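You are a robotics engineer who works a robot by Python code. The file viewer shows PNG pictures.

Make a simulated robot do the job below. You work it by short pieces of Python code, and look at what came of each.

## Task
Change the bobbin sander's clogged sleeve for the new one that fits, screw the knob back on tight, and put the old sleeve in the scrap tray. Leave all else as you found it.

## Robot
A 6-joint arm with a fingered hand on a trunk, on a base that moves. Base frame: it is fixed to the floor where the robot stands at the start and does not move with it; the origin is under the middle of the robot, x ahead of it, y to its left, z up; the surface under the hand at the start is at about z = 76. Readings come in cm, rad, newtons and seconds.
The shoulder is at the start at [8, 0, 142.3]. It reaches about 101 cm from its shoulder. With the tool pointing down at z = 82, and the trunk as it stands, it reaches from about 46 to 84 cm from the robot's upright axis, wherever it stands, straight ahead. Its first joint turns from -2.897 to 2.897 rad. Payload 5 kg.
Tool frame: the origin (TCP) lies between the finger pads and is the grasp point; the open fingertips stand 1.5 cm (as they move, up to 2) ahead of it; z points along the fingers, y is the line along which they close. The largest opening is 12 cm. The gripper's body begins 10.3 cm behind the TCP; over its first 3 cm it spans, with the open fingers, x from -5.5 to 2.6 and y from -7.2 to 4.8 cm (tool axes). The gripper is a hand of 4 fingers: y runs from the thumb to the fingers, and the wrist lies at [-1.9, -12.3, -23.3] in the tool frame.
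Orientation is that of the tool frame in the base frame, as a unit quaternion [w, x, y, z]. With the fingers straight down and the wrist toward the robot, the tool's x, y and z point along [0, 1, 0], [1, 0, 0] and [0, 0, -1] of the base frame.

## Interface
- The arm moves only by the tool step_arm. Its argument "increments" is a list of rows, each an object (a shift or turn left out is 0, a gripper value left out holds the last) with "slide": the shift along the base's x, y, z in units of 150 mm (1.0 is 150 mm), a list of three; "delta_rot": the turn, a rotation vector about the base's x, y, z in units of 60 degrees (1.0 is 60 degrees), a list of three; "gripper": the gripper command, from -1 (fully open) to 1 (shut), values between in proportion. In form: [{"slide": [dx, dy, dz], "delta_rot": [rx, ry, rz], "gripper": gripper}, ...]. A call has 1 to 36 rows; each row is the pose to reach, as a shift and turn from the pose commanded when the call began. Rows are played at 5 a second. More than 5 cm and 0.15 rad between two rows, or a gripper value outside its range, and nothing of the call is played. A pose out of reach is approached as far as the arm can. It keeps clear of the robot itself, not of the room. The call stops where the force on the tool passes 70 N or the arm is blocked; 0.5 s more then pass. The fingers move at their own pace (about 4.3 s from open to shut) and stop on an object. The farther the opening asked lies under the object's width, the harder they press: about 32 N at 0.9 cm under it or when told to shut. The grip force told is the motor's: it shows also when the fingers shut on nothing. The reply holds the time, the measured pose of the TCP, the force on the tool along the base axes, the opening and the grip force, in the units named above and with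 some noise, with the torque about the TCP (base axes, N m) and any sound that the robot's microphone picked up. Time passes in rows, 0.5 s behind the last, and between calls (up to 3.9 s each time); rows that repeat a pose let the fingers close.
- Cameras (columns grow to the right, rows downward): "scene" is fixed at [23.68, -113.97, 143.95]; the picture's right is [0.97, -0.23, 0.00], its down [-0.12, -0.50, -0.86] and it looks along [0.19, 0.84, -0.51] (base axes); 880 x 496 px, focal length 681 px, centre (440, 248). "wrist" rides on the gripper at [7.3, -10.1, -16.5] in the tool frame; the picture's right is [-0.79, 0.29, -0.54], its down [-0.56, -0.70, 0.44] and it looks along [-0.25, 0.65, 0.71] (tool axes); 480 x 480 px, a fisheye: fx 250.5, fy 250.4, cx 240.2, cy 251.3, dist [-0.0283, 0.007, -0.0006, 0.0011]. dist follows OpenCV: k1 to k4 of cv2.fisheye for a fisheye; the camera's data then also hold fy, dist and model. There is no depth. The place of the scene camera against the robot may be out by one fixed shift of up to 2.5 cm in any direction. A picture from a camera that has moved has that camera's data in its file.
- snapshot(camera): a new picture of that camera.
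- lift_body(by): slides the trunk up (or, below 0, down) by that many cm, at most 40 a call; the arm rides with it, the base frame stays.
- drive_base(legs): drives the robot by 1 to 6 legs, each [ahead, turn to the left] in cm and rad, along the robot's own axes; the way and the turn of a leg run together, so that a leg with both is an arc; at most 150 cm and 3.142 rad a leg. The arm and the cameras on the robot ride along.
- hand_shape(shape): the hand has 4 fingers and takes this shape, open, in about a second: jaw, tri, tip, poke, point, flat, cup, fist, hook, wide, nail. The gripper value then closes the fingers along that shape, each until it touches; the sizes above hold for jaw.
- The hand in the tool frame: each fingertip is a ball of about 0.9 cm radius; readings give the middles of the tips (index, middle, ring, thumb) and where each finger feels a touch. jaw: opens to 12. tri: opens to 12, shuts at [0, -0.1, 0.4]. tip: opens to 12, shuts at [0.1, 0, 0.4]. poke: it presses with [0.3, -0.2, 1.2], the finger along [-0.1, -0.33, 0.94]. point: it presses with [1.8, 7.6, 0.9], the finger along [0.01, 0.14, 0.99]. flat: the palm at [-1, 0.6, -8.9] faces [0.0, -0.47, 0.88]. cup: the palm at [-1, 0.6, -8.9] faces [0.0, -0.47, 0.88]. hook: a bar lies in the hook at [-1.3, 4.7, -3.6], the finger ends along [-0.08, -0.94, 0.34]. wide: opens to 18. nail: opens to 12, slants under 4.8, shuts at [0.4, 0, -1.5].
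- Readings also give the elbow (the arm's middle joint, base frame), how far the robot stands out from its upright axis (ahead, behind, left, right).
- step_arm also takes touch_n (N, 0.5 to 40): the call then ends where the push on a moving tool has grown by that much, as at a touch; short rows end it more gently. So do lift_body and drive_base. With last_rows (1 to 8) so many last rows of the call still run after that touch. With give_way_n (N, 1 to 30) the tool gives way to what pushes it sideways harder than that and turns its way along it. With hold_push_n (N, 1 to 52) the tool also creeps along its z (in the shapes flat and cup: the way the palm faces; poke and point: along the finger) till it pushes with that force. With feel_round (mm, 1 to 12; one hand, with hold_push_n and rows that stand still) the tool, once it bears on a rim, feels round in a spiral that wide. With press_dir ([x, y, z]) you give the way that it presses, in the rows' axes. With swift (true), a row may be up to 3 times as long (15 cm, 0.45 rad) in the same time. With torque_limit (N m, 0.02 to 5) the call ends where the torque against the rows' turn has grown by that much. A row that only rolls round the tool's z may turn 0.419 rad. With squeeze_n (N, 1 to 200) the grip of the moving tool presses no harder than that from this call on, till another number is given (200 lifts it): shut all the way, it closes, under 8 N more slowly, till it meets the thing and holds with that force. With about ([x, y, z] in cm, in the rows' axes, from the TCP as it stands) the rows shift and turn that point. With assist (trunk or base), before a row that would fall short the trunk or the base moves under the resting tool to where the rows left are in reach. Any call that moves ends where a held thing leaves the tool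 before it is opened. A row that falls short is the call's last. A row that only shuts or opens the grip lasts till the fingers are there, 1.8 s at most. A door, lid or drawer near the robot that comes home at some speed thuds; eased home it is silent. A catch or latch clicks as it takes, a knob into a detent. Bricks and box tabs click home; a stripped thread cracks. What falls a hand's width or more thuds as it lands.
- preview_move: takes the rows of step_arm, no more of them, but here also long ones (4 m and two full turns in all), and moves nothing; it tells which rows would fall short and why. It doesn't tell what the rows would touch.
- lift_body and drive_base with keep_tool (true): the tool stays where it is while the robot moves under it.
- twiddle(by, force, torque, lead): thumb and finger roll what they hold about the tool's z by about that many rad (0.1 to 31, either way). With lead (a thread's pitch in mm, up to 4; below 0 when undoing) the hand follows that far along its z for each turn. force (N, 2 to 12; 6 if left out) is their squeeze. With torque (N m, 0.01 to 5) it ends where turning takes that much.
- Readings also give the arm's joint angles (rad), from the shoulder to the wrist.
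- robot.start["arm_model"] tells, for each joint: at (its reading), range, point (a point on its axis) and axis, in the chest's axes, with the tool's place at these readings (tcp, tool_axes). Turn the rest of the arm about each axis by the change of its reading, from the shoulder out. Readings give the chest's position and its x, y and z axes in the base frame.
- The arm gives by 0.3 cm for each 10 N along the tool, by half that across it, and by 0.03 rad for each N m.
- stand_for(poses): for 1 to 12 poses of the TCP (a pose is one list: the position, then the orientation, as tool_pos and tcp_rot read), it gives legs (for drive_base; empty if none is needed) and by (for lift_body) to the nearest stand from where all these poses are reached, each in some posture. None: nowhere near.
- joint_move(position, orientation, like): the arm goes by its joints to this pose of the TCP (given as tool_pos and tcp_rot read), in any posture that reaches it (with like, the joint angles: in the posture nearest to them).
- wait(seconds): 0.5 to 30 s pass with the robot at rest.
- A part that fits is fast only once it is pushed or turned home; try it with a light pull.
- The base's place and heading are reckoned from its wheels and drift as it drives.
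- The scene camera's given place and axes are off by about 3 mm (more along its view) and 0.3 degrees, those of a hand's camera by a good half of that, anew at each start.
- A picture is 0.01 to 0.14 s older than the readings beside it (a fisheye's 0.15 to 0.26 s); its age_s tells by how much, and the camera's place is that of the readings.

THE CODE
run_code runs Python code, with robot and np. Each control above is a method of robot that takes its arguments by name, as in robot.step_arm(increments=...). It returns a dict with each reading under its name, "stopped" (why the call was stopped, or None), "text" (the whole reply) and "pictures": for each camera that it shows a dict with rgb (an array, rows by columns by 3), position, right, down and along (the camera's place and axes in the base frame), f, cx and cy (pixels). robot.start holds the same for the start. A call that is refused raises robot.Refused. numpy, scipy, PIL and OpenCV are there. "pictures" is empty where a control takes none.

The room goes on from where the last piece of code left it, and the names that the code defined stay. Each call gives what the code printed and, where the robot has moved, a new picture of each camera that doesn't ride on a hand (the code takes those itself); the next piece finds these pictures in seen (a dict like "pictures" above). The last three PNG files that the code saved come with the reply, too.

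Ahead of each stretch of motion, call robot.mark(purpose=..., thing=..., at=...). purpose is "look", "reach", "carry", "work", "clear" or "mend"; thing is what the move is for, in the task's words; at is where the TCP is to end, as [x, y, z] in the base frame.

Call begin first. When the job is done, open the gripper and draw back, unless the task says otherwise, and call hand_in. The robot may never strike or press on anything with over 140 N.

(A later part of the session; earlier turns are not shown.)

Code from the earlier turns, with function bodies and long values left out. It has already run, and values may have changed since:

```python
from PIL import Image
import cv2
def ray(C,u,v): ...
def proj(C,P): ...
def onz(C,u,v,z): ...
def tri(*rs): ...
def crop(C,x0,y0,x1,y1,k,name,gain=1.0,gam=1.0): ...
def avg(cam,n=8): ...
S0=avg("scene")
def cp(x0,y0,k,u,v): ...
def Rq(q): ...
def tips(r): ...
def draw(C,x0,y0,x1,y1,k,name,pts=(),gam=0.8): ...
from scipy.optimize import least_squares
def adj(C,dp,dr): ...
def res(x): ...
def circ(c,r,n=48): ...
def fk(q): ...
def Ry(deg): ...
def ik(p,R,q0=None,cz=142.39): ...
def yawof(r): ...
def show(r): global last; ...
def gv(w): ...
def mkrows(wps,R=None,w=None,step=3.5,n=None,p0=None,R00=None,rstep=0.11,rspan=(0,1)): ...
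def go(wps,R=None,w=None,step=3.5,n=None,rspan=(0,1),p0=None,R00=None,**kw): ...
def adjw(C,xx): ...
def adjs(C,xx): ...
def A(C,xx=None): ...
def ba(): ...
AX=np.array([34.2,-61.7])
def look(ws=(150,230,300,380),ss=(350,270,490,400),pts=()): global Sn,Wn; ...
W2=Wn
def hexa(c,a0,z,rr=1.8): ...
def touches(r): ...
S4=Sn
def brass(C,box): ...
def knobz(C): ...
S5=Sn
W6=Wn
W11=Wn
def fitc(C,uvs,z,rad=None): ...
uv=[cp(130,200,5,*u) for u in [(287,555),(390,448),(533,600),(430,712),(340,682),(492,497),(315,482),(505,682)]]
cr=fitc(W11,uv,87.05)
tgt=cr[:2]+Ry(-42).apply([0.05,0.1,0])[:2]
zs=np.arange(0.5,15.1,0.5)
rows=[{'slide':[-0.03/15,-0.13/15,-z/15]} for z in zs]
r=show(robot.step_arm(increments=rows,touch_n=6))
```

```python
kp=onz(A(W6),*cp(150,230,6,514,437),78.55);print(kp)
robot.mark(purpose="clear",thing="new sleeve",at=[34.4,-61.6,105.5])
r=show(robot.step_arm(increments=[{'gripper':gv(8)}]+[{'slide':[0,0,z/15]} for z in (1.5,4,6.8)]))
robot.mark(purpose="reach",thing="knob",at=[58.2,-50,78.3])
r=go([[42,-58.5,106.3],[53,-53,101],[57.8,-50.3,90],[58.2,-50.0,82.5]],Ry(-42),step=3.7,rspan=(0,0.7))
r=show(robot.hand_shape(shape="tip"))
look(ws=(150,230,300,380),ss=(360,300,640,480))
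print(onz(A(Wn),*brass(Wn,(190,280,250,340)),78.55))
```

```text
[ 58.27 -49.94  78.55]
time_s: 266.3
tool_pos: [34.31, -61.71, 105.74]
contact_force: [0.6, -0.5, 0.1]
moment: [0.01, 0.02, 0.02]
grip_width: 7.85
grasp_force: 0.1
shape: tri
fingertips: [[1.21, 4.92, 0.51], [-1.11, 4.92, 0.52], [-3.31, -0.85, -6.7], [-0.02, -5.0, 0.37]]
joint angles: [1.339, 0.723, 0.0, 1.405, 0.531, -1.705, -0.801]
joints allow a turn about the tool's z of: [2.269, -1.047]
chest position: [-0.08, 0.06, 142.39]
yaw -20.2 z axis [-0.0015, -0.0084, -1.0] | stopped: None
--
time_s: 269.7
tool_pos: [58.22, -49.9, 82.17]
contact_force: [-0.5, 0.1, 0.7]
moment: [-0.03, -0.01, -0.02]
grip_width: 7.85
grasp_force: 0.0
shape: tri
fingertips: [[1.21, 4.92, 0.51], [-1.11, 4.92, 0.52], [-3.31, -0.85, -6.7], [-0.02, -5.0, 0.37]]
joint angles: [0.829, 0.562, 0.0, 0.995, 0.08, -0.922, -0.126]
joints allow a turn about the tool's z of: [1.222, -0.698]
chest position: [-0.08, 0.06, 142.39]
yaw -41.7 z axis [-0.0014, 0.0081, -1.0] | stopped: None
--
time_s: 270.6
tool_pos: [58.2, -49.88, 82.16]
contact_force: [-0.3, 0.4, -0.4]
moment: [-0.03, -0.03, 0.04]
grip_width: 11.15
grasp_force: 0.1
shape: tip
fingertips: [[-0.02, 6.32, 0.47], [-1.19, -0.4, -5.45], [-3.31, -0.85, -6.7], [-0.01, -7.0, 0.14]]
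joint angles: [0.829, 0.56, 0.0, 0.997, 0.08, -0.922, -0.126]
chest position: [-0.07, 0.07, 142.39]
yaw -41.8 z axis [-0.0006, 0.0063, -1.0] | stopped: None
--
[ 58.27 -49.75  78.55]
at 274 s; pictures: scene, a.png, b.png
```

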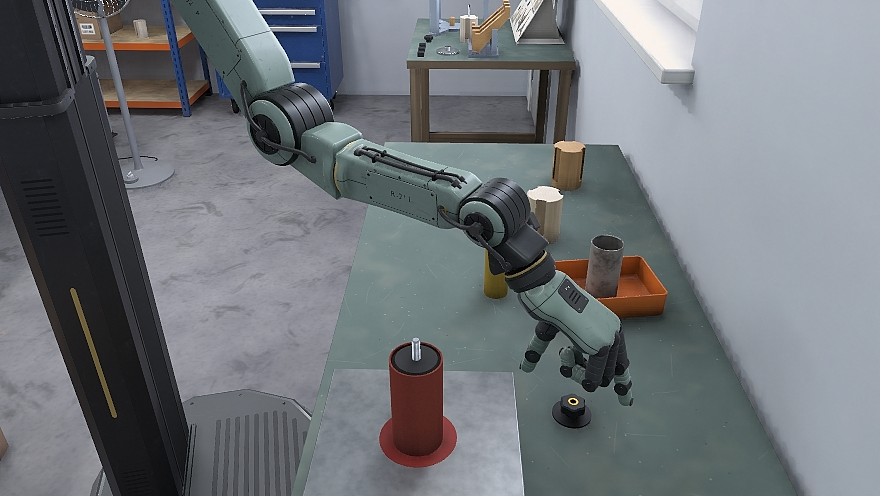

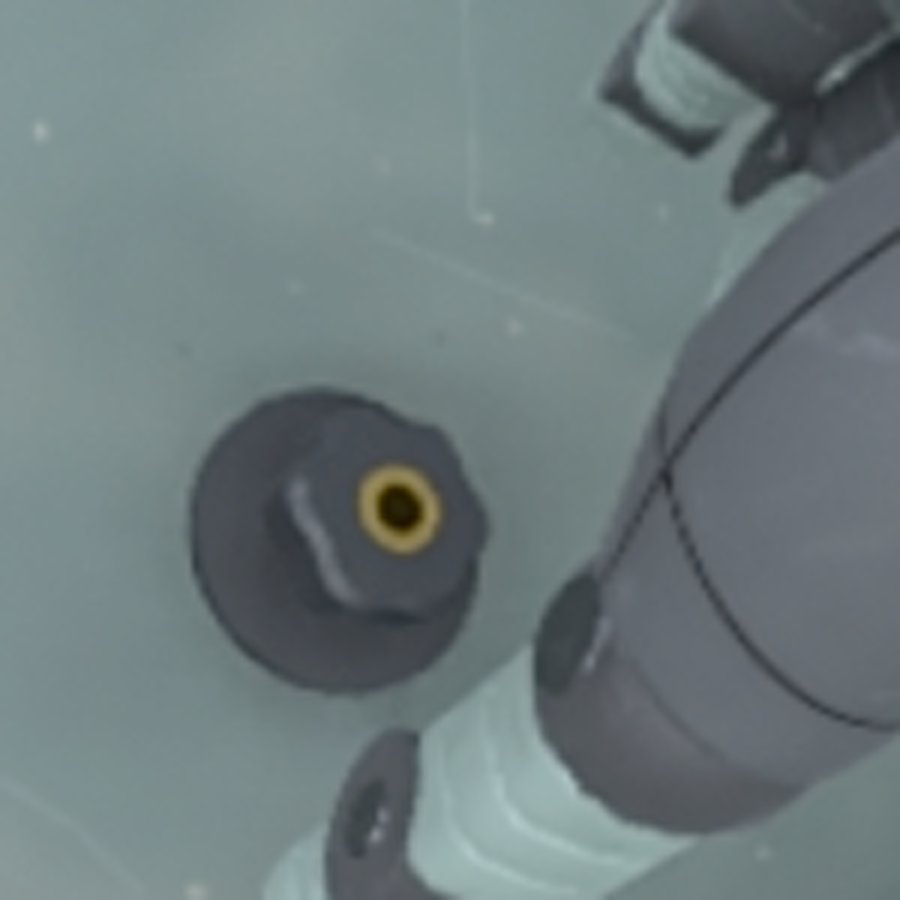

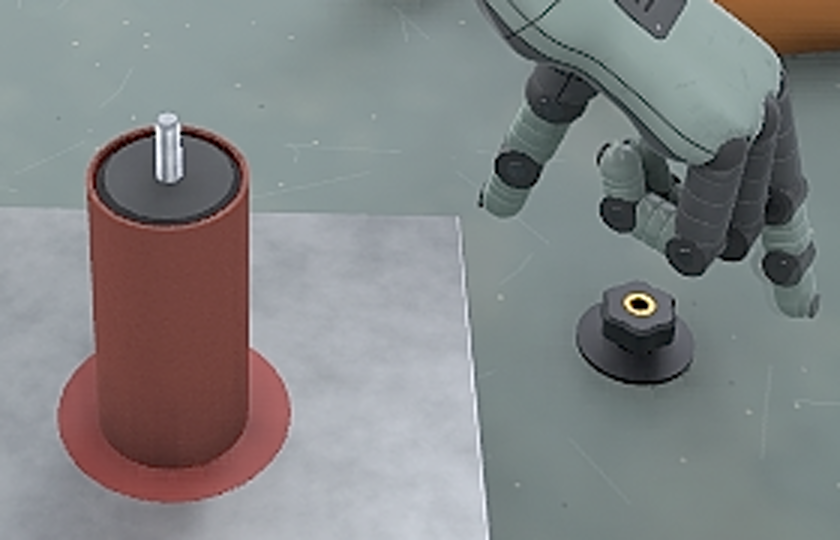

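```python
Sseat=Sn
rows=mkrows([[58.25,-49.87,78.28]],Ry(-42),w=5,n=6)
rows.append({**rows[-1],'gripper':1.0});rows.append(dict(rows[-1]))
r=show(robot.step_arm(increments=rows,squeeze_n=10))
look(ws=(150,230,300,380),ss=(520,340,640,450))
```

```text
time_s: 279.2
tool_pos: [58.28, -49.84, 78.35]
contact_force: [0.2, 0.3, 0.0]
mean force: [-0.05, 0.1, 0.17]
moment: [0.02, 0.02, -0.01]
grip_width: 2.66
grasp_force: 9.8
shape: tip
fingertips: [[0.12, 2.1, 0.49], [-1.08, -0.47, -6.53], [-3.25, -0.7, -7.26], [0.01, -2.49, 0.32]]
touch: [[0.18, 1.49, 0.49], -, -, [-0.1, -1.69, 0.34]]
joint angles: [0.826, 0.578, 0.0, 0.85, 0.086, -0.78, -0.138]
joints allow a turn about the tool's z of: [1.047, -0.524]
chest position: [-0.07, 0.06, 142.39]
yaw -41.6 z axis [0.0053, -0.002, -1.0] | stopped: None
--
at 279 s; pictures: scene, a.png, b.png
```

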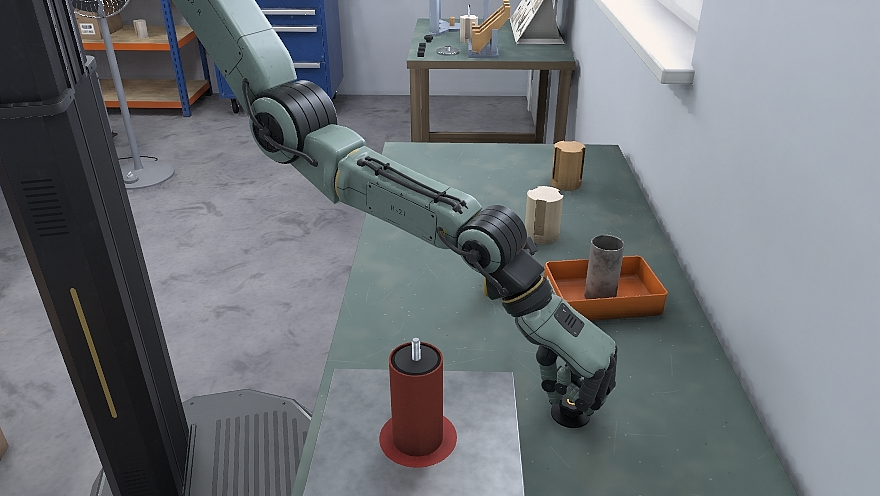

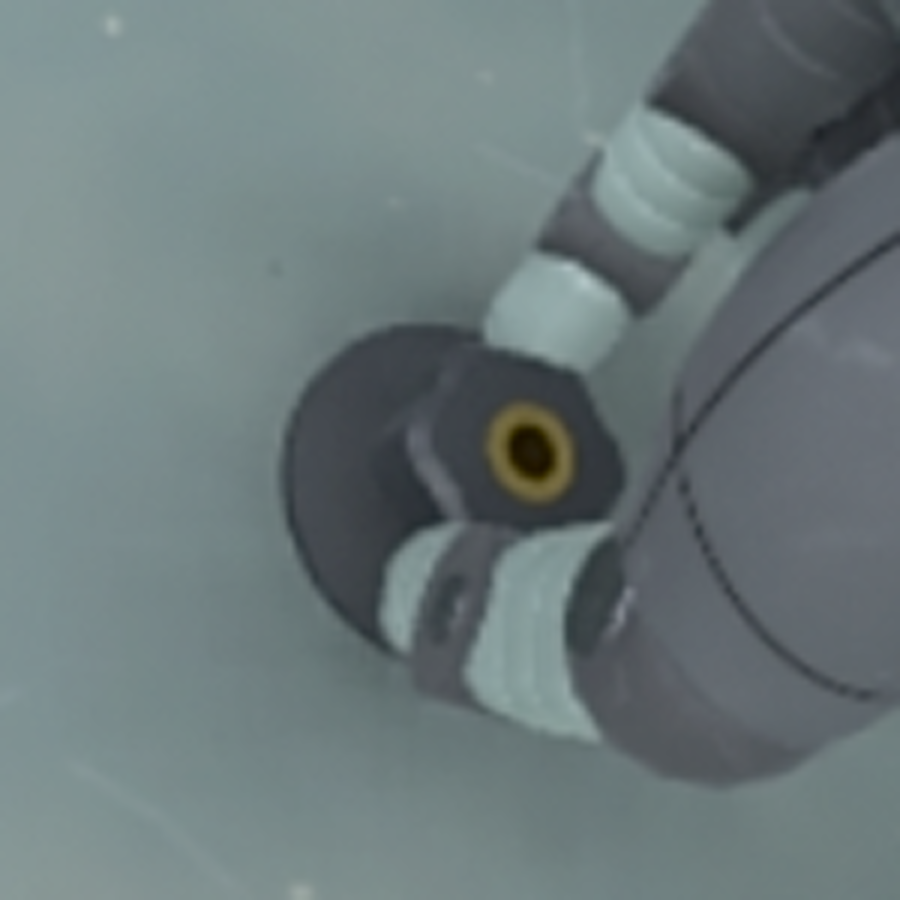

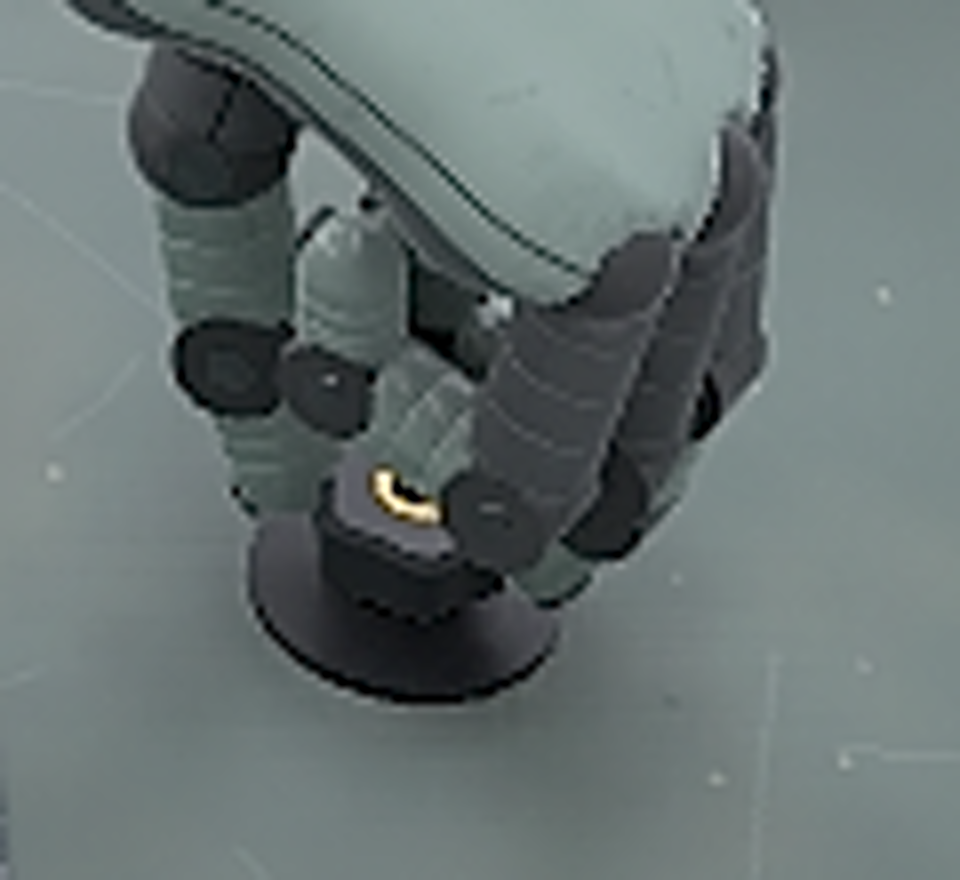

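```python
robot.mark(purpose="carry",thing="knob",at=[34.38,-61.55,103.0])
r=go([[58,-50.2,87],[53,-53,101],[42,-58.3,107.5],[34.38,-61.55,105.6]],Ry(0),step=3.3,rspan=(0.35,1))
look(ws=(150,240,280,370),ss=(375,290,460,380),pts=[circ([*AX,103.5],2.69),[[*AX,105.8]],circ([*AX,100.3],2.69),circ([*AX,89.28],4.18)])
W13=Wn;S13=Sn;r13=r
```

```text
time_s: 283.4
tool_pos: [34.3, -61.6, 105.7]
contact_force: [-0.1, -0.2, 0.2]
moment: [-0.02, 0.02, 0.0]
grip_width: 2.66
grasp_force: 9.6
shape: tip
fingertips: [[0.12, 2.1, 0.49], [-1.03, -0.31, -6.9], [-3.26, -0.56, -7.62], [0.13, -2.47, 0.31]]
touch: [[0.21, 1.39, 0.48], -, -, [-0.06, -1.68, 0.26]]
joint angles: [1.353, 0.834, 0.0, 1.183, 0.641, -1.799, -1.129]
joints allow a turn about the tool's z of: [2.618, -0.698]
chest position: [-0.05, 0.08, 142.39]
yaw -0.3 z axis [-0.0071, -0.0014, -1.0] | stopped: None
--
at 283 s; pictures: scene, a.png, b.png
```

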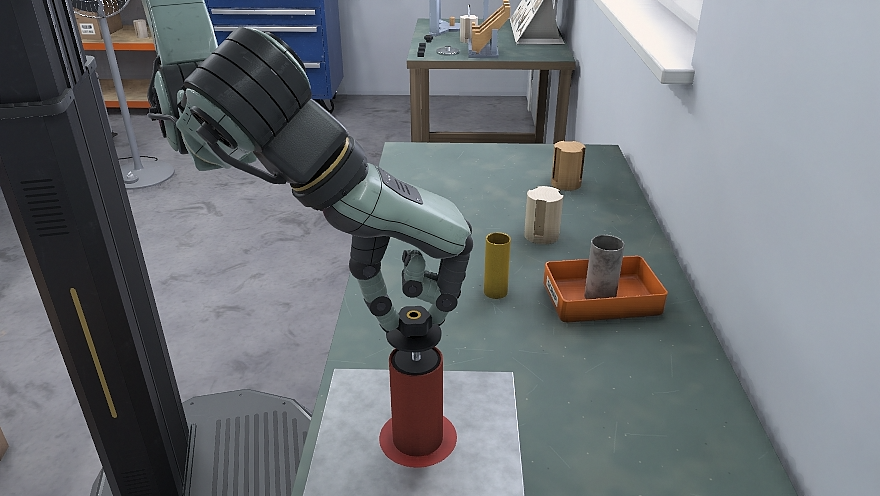

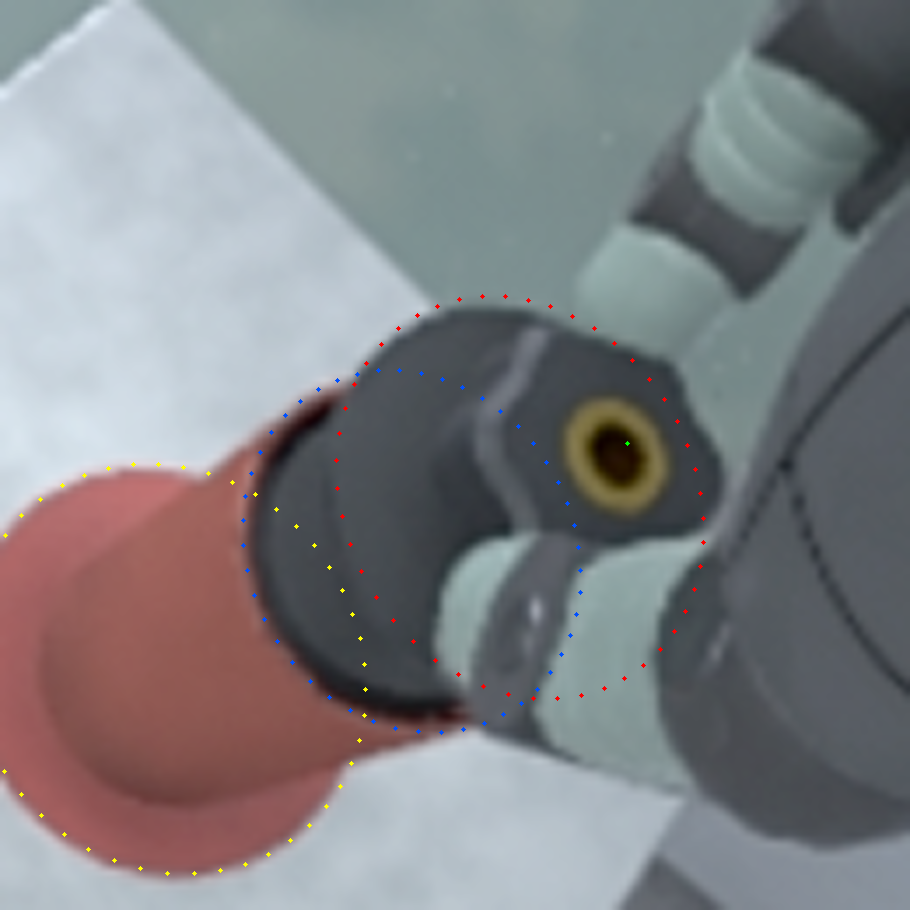

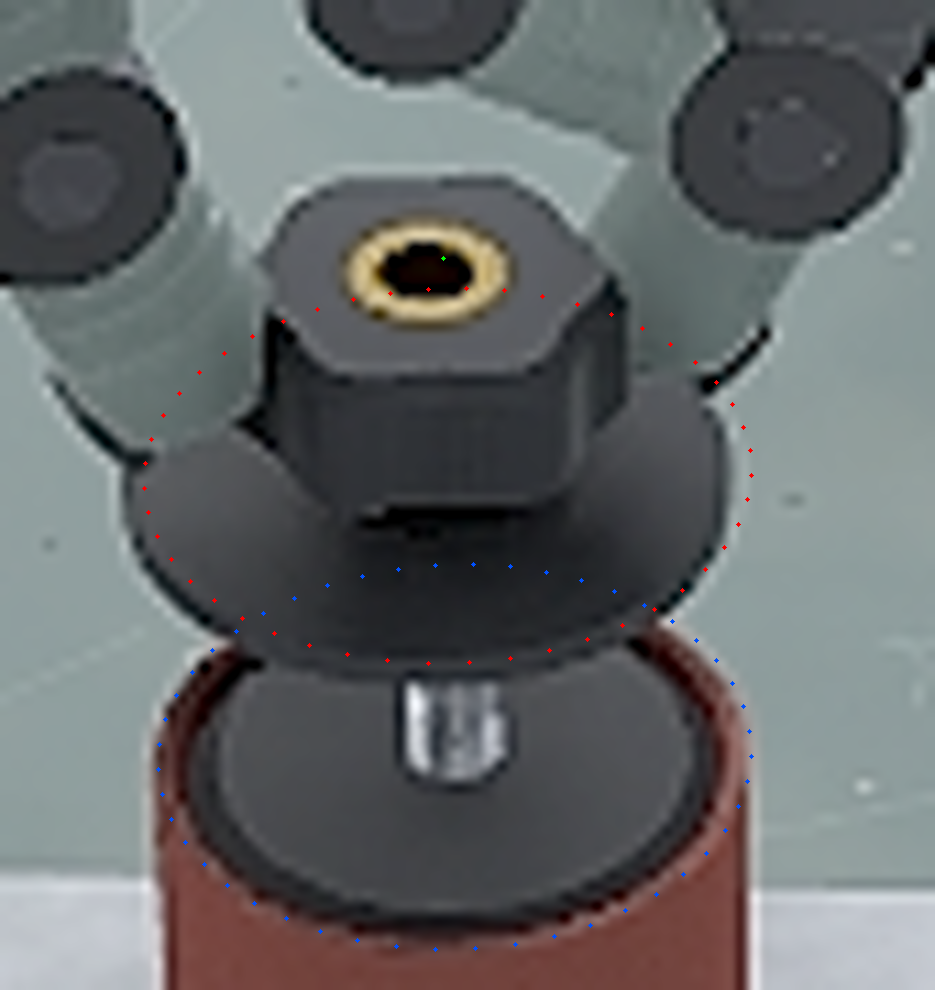

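```python
print(tri(ray(A(S13),*brass(S13,(403,306,425,324))),ray(A(W13),*brass(W13,(222,290,255,320)))))
crop(W13,175,275,265,355,12,"a.png",gain=2.5,gam=1.0)
for z in (103.3,103.4,103.5):
    print(z,fitc(S13,[cp(375,290,11,*u) for u in [(122,490),(733,470),(425,668)]],z),
      fitc(W13,[cp(150,240,7,*u) for u in [(480,305),(357,385),(327,470),(400,332)]],z,2.69))
print(fitc(W13,[cp(150,240,7,*u) for u in [(150,468),(170,878),(340,775),(0,535),(0,780)]],89.28))
```

```text
(array([ 34.06, -61.67, 105.64]), [0.0, 0.0])
103.3 [ 34.06 -61.46   2.71] [ 34.13 -61.72   2.6 ]
103.4 [ 34.03 -61.59   2.71] [ 34.07 -61.7    2.6 ]
103.5 [ 34.01 -61.71   2.7 ] [ 34.02 -61.67   2.6 ]
[ 34.05 -61.59   4.17]
at 283 s; pictures: a.png
```

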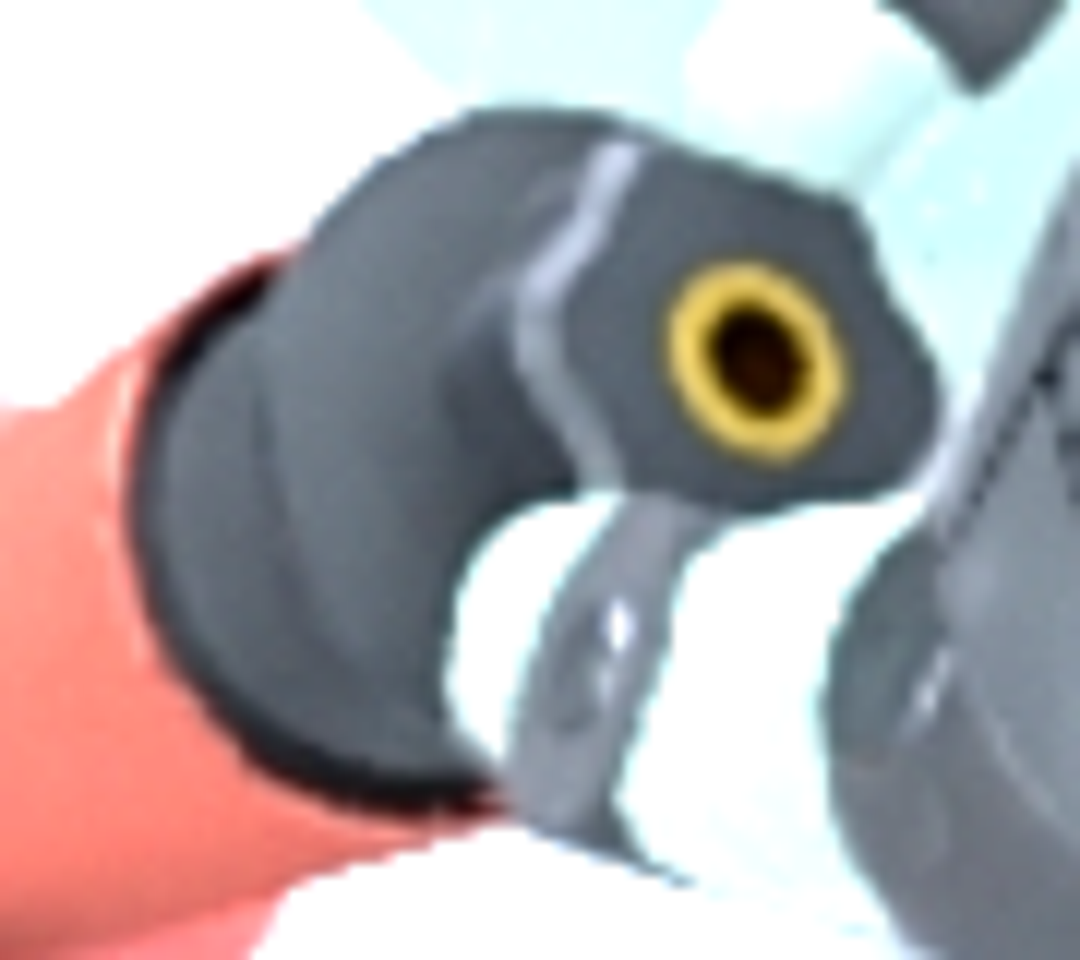

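```python
rows=[{'slide':[0.14/15,0.0,-z/15]} for z in np.arange(0.25,3.3,0.25)]
r=show(robot.step_arm(increments=rows,touch_n=3))
look(ws=(175,260,275,355),ss=(375,310,460,380),pts=[[[*AX,103.25]],circ([*AX,100.95],2.69)])
print(knobz(Sn))
```

```text
time_s: 286.2
tool_pos: [34.44, -61.63, 103.17]
contact_force: [-0.8, -0.2, 0.6]
moment: [0.05, -0.04, -0.03]
grip_width: 2.69
grasp_force: 9.9
shape: tip
fingertips: [[0.06, 2.03, 0.46], [-1.03, -0.31, -6.9], [-3.26, -0.56, -7.62], [0.04, -2.48, 0.3]]
touch: [[0.2, 1.4, 0.56], -, -, [0.05, -1.81, 0.25]]
joint angles: [1.351, 0.81, 0.0, 1.15, 0.635, -1.752, -1.159]
joints allow a turn about the tool's z of: [2.793, -0.698]
chest position: [-0.11, 0.09, 142.39]
stopped in row 12: the force on the tool changed by as much as was asked; the commanded pose now lies on the row's line, as far along as the tool got
yaw -0.3 z axis [-0.0014, -0.0014, -1.0] | stopped: stopped in row 12: the force on the tool changed by as much as was asked; the commanded pose now lies on the row's line, as far along as the tool got
--
[ 34.19 -61.69 103.23]
at 286 s; pictures: scene, a.png, b.png
```

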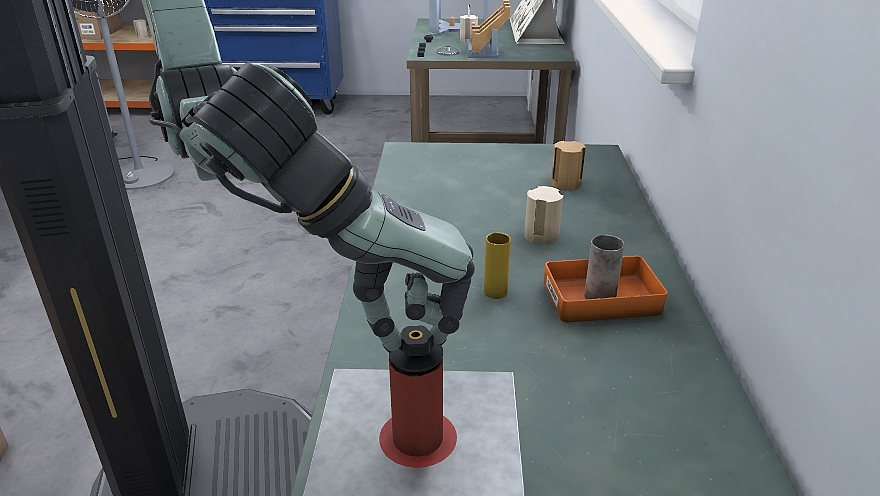

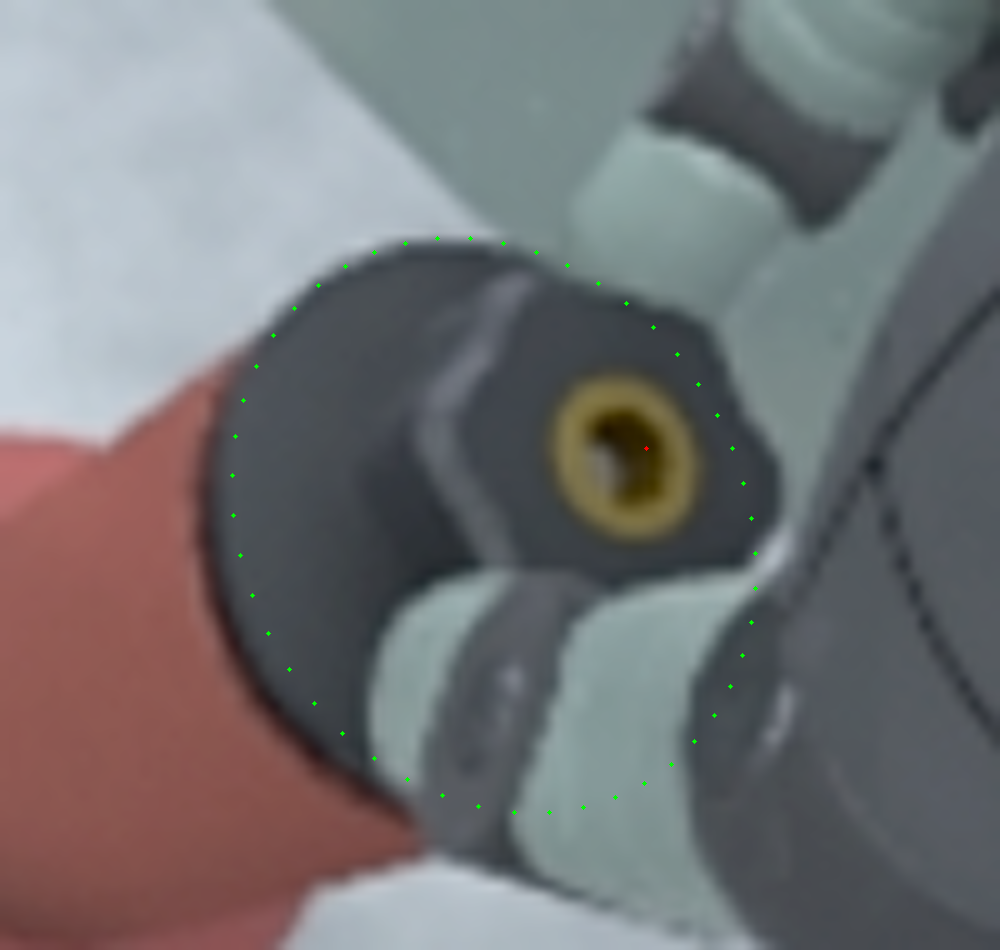

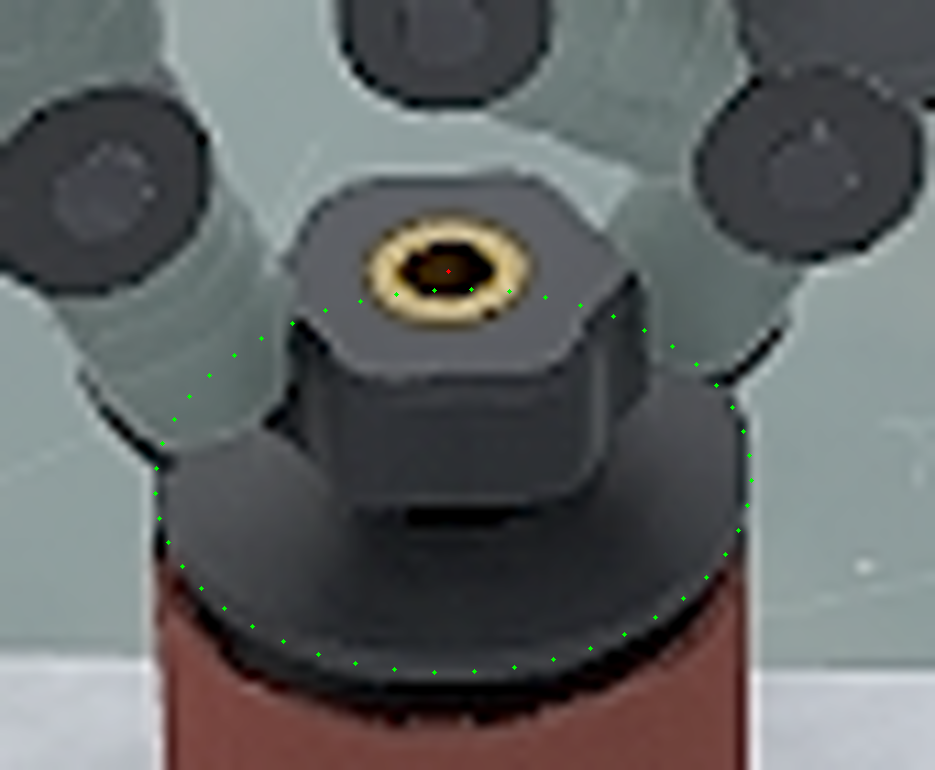

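```python
robot.mark(purpose="work",thing="knob",at=[34.25,-61.6,102.6])
r=show(robot.twiddle(by=12.56,force=6,lead=1.25))
look(ws=(175,260,275,355),ss=(375,310,460,380),pts=[[[*AX,103.25]],circ([*AX,100.95],2.69)])
print(knobz(Sn))
```

```text
time_s: 324.2
tool_pos: [34.5, -61.65, 102.73]
contact_force: [-0.9, 0.5, -0.7]
moment: [0.02, 0.01, 0.0]
grip_width: 3.09
grasp_force: 0.1
shape: tip
fingertips: [[0.91, 2.35, 0.5], [-1.12, -0.3, -6.0], [-3.35, -0.68, -6.94], [-0.76, -2.72, 0.4]]
touch: [-, -, -, [-0.27, -1.96, 0.44]]
joint angles: [1.349, 0.81, 0.0, 1.145, 0.635, -1.747, -1.161]
chest position: [-0.09, 0.04, 142.39]
fingers rolled: 12.531
strokes: 19
yaw -0.3 z axis [-0.0042, -0.0014, -1.0] | stopped: None
--
[ 34.19 -61.69 102.88]
at 324 s; pictures: scene, a.png, b.png
```

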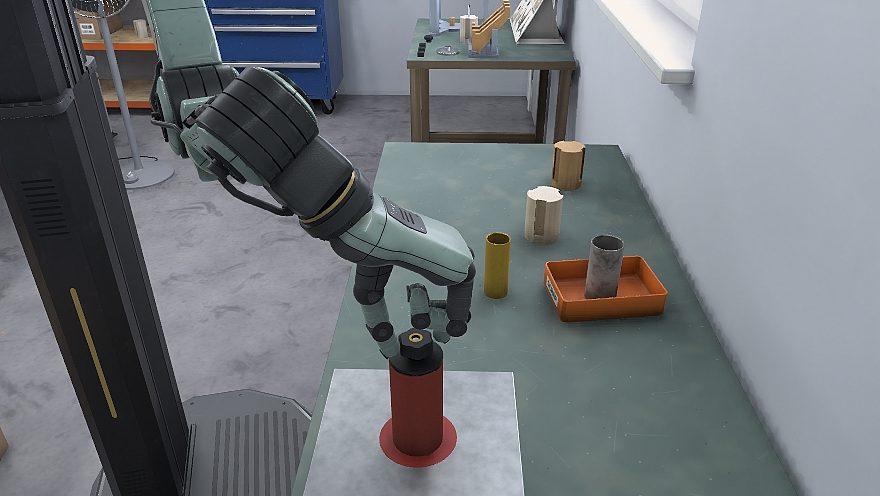

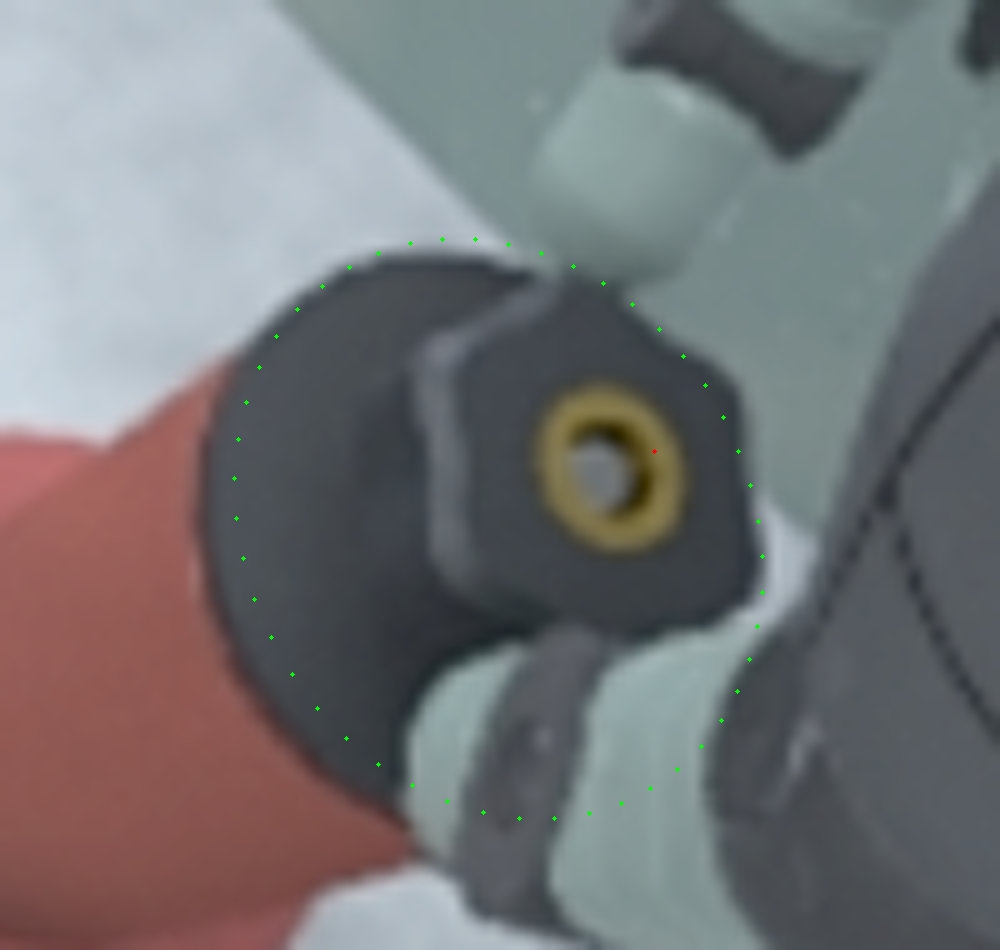

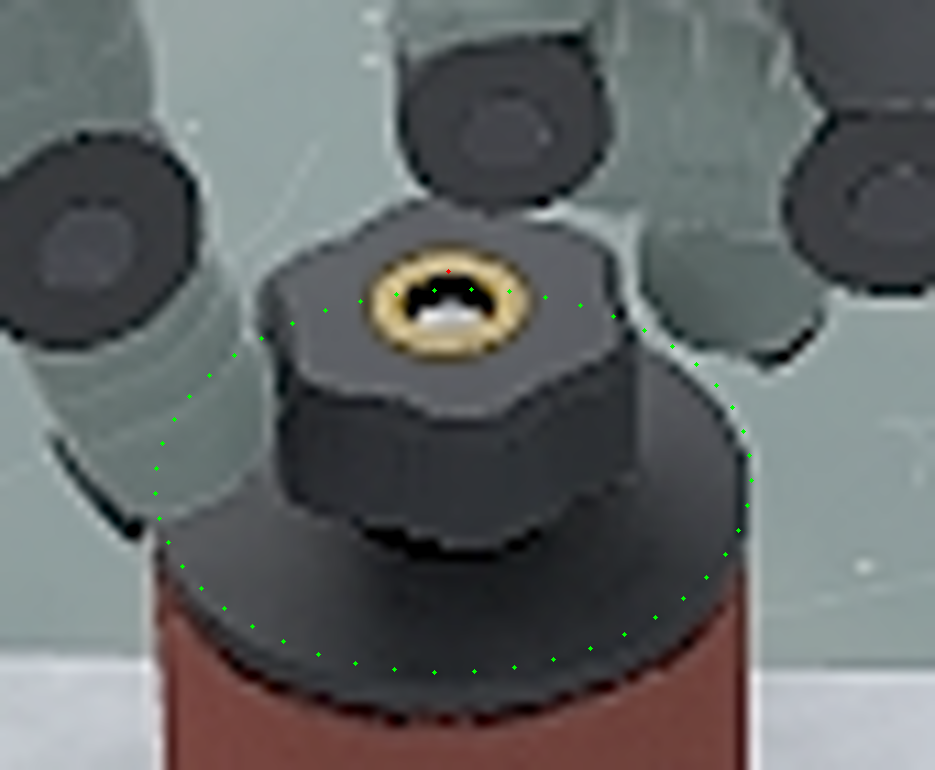

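```python
r=show(robot.twiddle(by=11,force=8,lead=1.25,torque=0.4))
look(ws=(175,260,275,355),ss=(375,310,460,380),pts=[[[*AX,102.74]],hexa(AX,45,102.6)])
print(knobz(Sn))
```

```text
time_s: 362.7
tool_pos: [34.5, -61.61, 102.76]
contact_force: [-1.4, 0.2, -0.7]
mean force: [0.0, 0.25, 0.13]
moment: [0.03, 0.0, 0.0]
grip_width: 3.52
grasp_force: 0.1
shape: tip
fingertips: [[0.09, 2.7, 0.5], [-1.19, -0.49, -5.75], [-3.32, -0.78, -6.73], [-0.19, -2.93, 0.38]]
touch: [-, -, -, [-0.02, -2.15, 0.38]]
joint angles: [1.3, 0.628, 0.0, 1.489, 0.384, -1.585, -0.562]
chest position: [-0.11, 0.06, 142.39]
fingers rolled: 6.72
strokes: 11
stopped: the twist at the wrist rose to the torque asked for
yaw -35.9 z axis [0.0, 0.0, -1.0] | stopped: the twist at the wrist rose to the torque asked for
--
[ 33.79 -61.62 102.58]
at 363 s; pictures: scene, a.png, b.png
```

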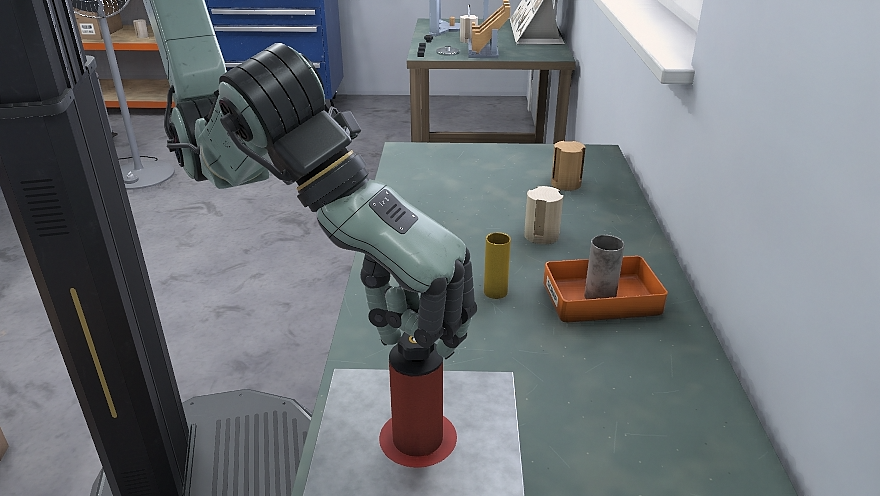

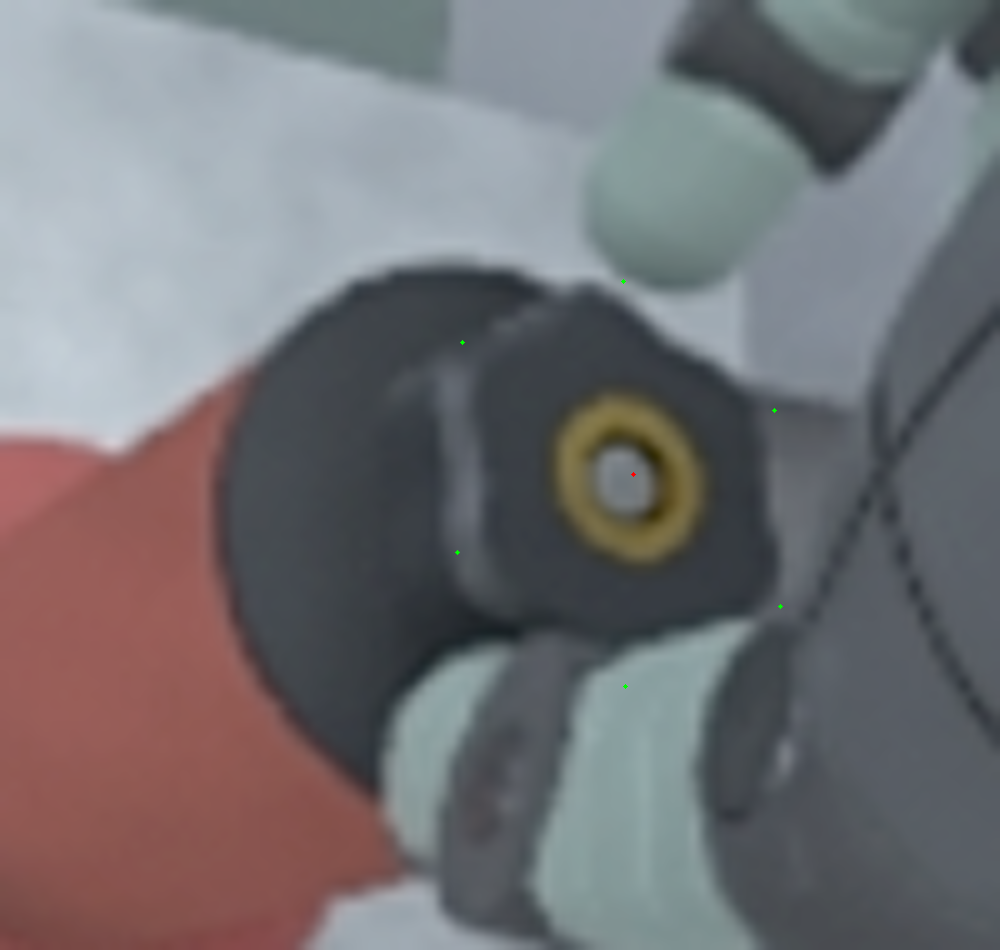

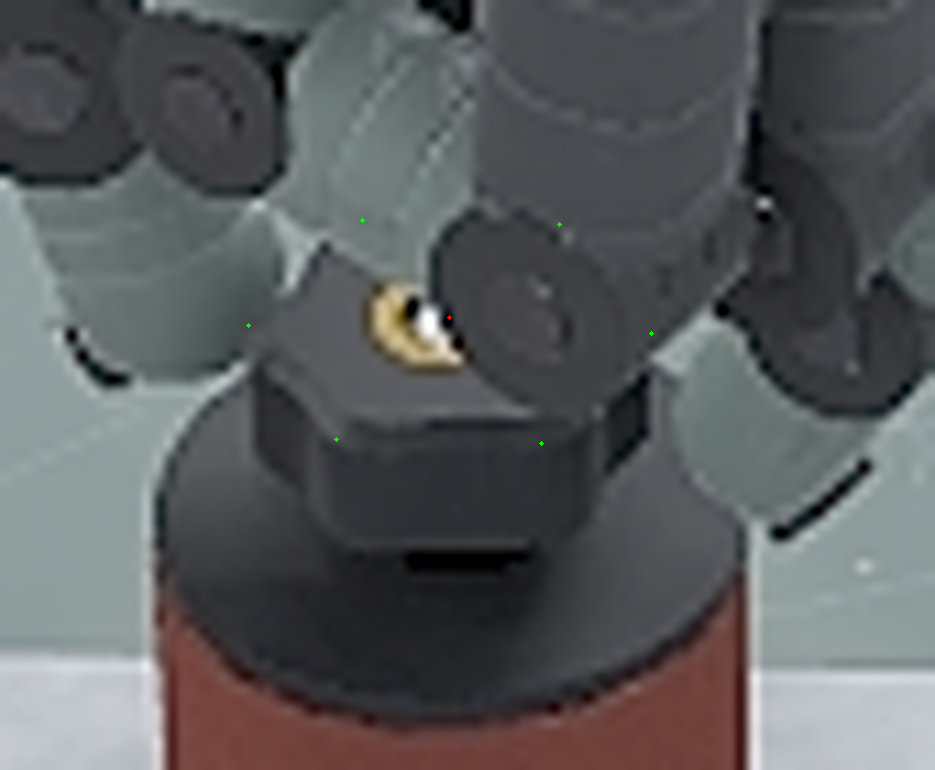

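```python
S14=avg("scene",10);W14=avg("wrist",10)
def pan(Cs,x0,y0,x1,y1,k,name):
    ims=[cv2.resize(((C['rgb'][y0:y1,x0:x1]/255.)**0.65*255).astype(np.uint8),None,fx=k,fy=k,interpolation=cv2.INTER_CUBIC) for C in Cs]
    Image.fromarray(np.hstack(ims)).save(name)
pan([S0,S14,S4],388,325,446,382,9,"a.png")
for C in (S0,S4,S5,S14): print(np.round(brass(C,(407,330,413,346)),2))
pan([W2,W14],205,270,270,340,11,"b.png")
```

```text
[410.55 338.41]
[410.52 338.25]
[410.48 337.33]
[410.38 339.08]
at 363 s; pictures: a.png, b.png
```

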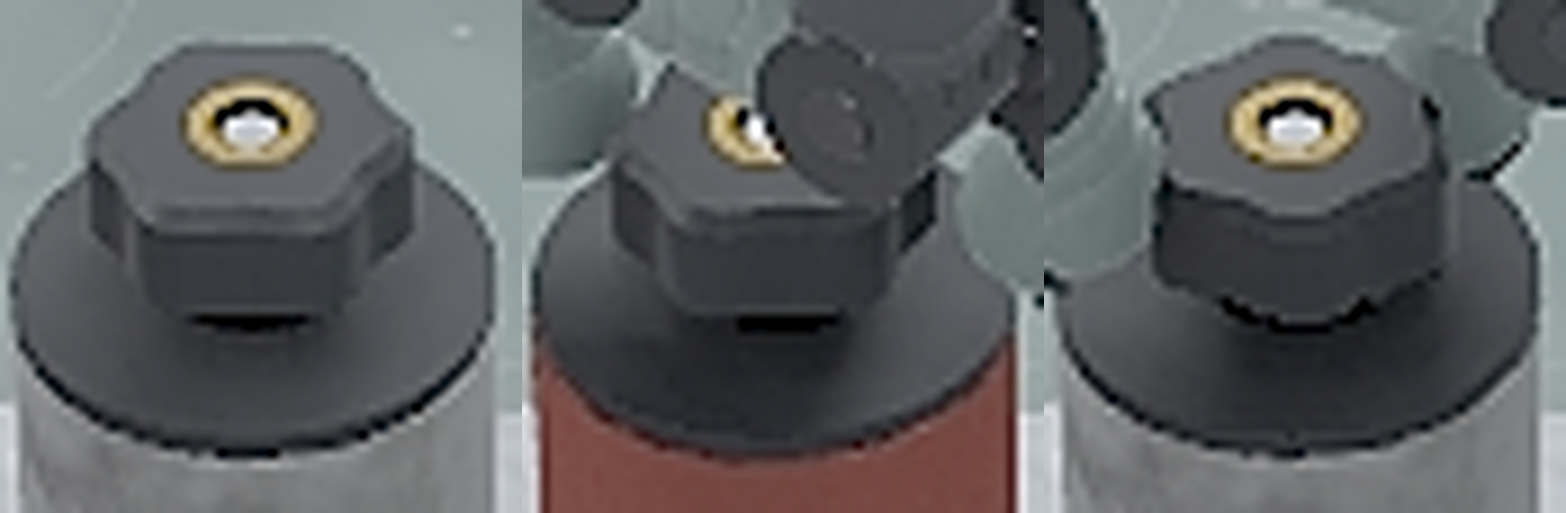

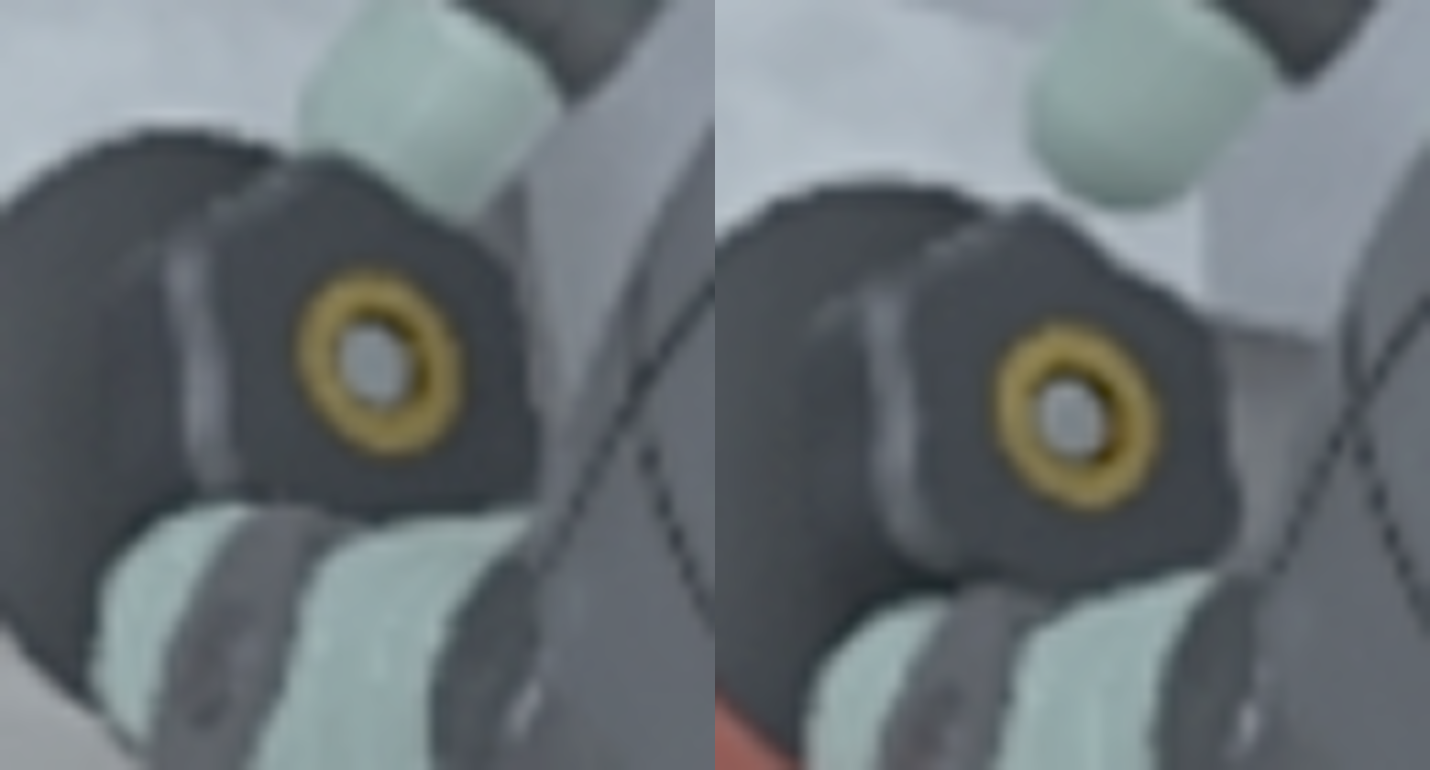

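```python
for nm,C in (('start',S0),('loosened 30',S4),('1 turn',S5),('now',S14)):
    a=C['rgb'].astype(float);g=a.mean(2);out=[]
    for u in range(410,416):
        col=a[336:348,u,0];i=np.argmax(col[2:])+2;bg=np.median(col[-3:]);th=(col[i]+bg)/2
        j=np.where(col>th)[0].max();out.append(336+j+(col[j]-th)/(col[j]-col[j+1]))
    col=g[359:366,414:419].mean(1);i=np.argmin(col);th=(col[i]+col[-2])/2;j=np.where(col<th)[0].max()
    print(nm,np.round(out,2),round(np.mean(out),2),round(359+j+(th-col[j])/(col[j+1]-col[j]),2))
```

```text
start [341.23 341.61 342.43 342.19 342.18 342.22] 341.98 361.43
loosened 30 [341.09 341.4  341.83 342.18 342.12 342.27] 341.82 361.59
1 turn [340.28 340.65 340.88 341.27 341.24 341.4 ] 340.95 360.56
now [341.28 341.62 342.46 342.16 342.19 342.31] 342.0 361.53
at 363 s; pictures: none, as the robot has not moved
```

```python
robot.mark(purpose="work",thing="knob",at=[34.28,-61.65,102.55])
rows=mkrows([[34.28,-61.65,102.55]],Ry(-62),w=4.4,n=5,rspan=(0.15,1))
rows.append({**rows[-1],'gripper':1.0});rows.append(dict(rows[-1]))
r=show(robot.step_arm(increments=rows,squeeze_n=200))
rows=[{'delta_rot':[0,0,-3.5*i/60]} for i in range(1,14)]
r=show(robot.step_arm(increments=rows,torque_limit=0.52))
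look(ws=(175,260,275,355),ss=(375,310,460,380),pts=[[[*AX,102.74]],hexa(AX,45,102.6)])
```

```text
time_s: 365.8
tool_pos: [34.39, -61.77, 102.44]
contact_force: [1.8, 1.3, -0.6]
mean force: [-0.9, -0.11, 0.23]
moment: [-0.01, -0.06, 0.03]
grip_width: 2.16
grasp_force: 32.4
shape: tip
fingertips: [[0.2, 2.0, 0.52], [-1.13, -0.38, -6.54], [-3.33, -0.85, -7.3], [-0.25, -2.31, 0.27]]
touch: [[0.22, 1.39, 0.52], -, -, [-0.15, -1.65, 0.21]]
joint angles: [1.222, 0.56, 0.0, 1.609, 0.084, -1.531, -0.115]
joints allow a turn about the tool's z of: [2.094, -1.745]
chest position: [-0.09, 0.04, 142.39]
yaw -61.9 z axis [-0.0005, 0.0019, -1.0] | stopped: None
--
time_s: 368.1
tool_pos: [34.43, -61.67, 102.46]
contact_force: [1.5, 0.3, 0.1]
moment: [0.02, -0.02, 0.47]
grip_width: 2.14
grasp_force: 32.2
shape: tip
fingertips: [[0.18, 1.91, 0.56], [-1.25, -0.29, -6.91], [-3.26, -0.54, -7.77], [-0.56, -2.23, 0.28]]
touch: [[0.08, 1.4, 0.5], -, -, [-0.41, -1.76, 0.27]]
joint angles: [1.157, 0.545, 0.0, 1.632, -0.122, -1.536, 0.187]
joints allow a turn about the tool's z of: [1.571, -1.92]
chest position: [-0.08, 0.04, 142.39]
stopped in row 6: the torque grew by the amount asked; the commanded pose is now the measured one
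yaw -78.8 z axis [0.0121, -0.0008, -0.9999] | stopped: stopped in row 6: the torque grew by the amount asked; the commanded pose is now the measured one
--
at 368 s; pictures: scene, a.png, b.png
```

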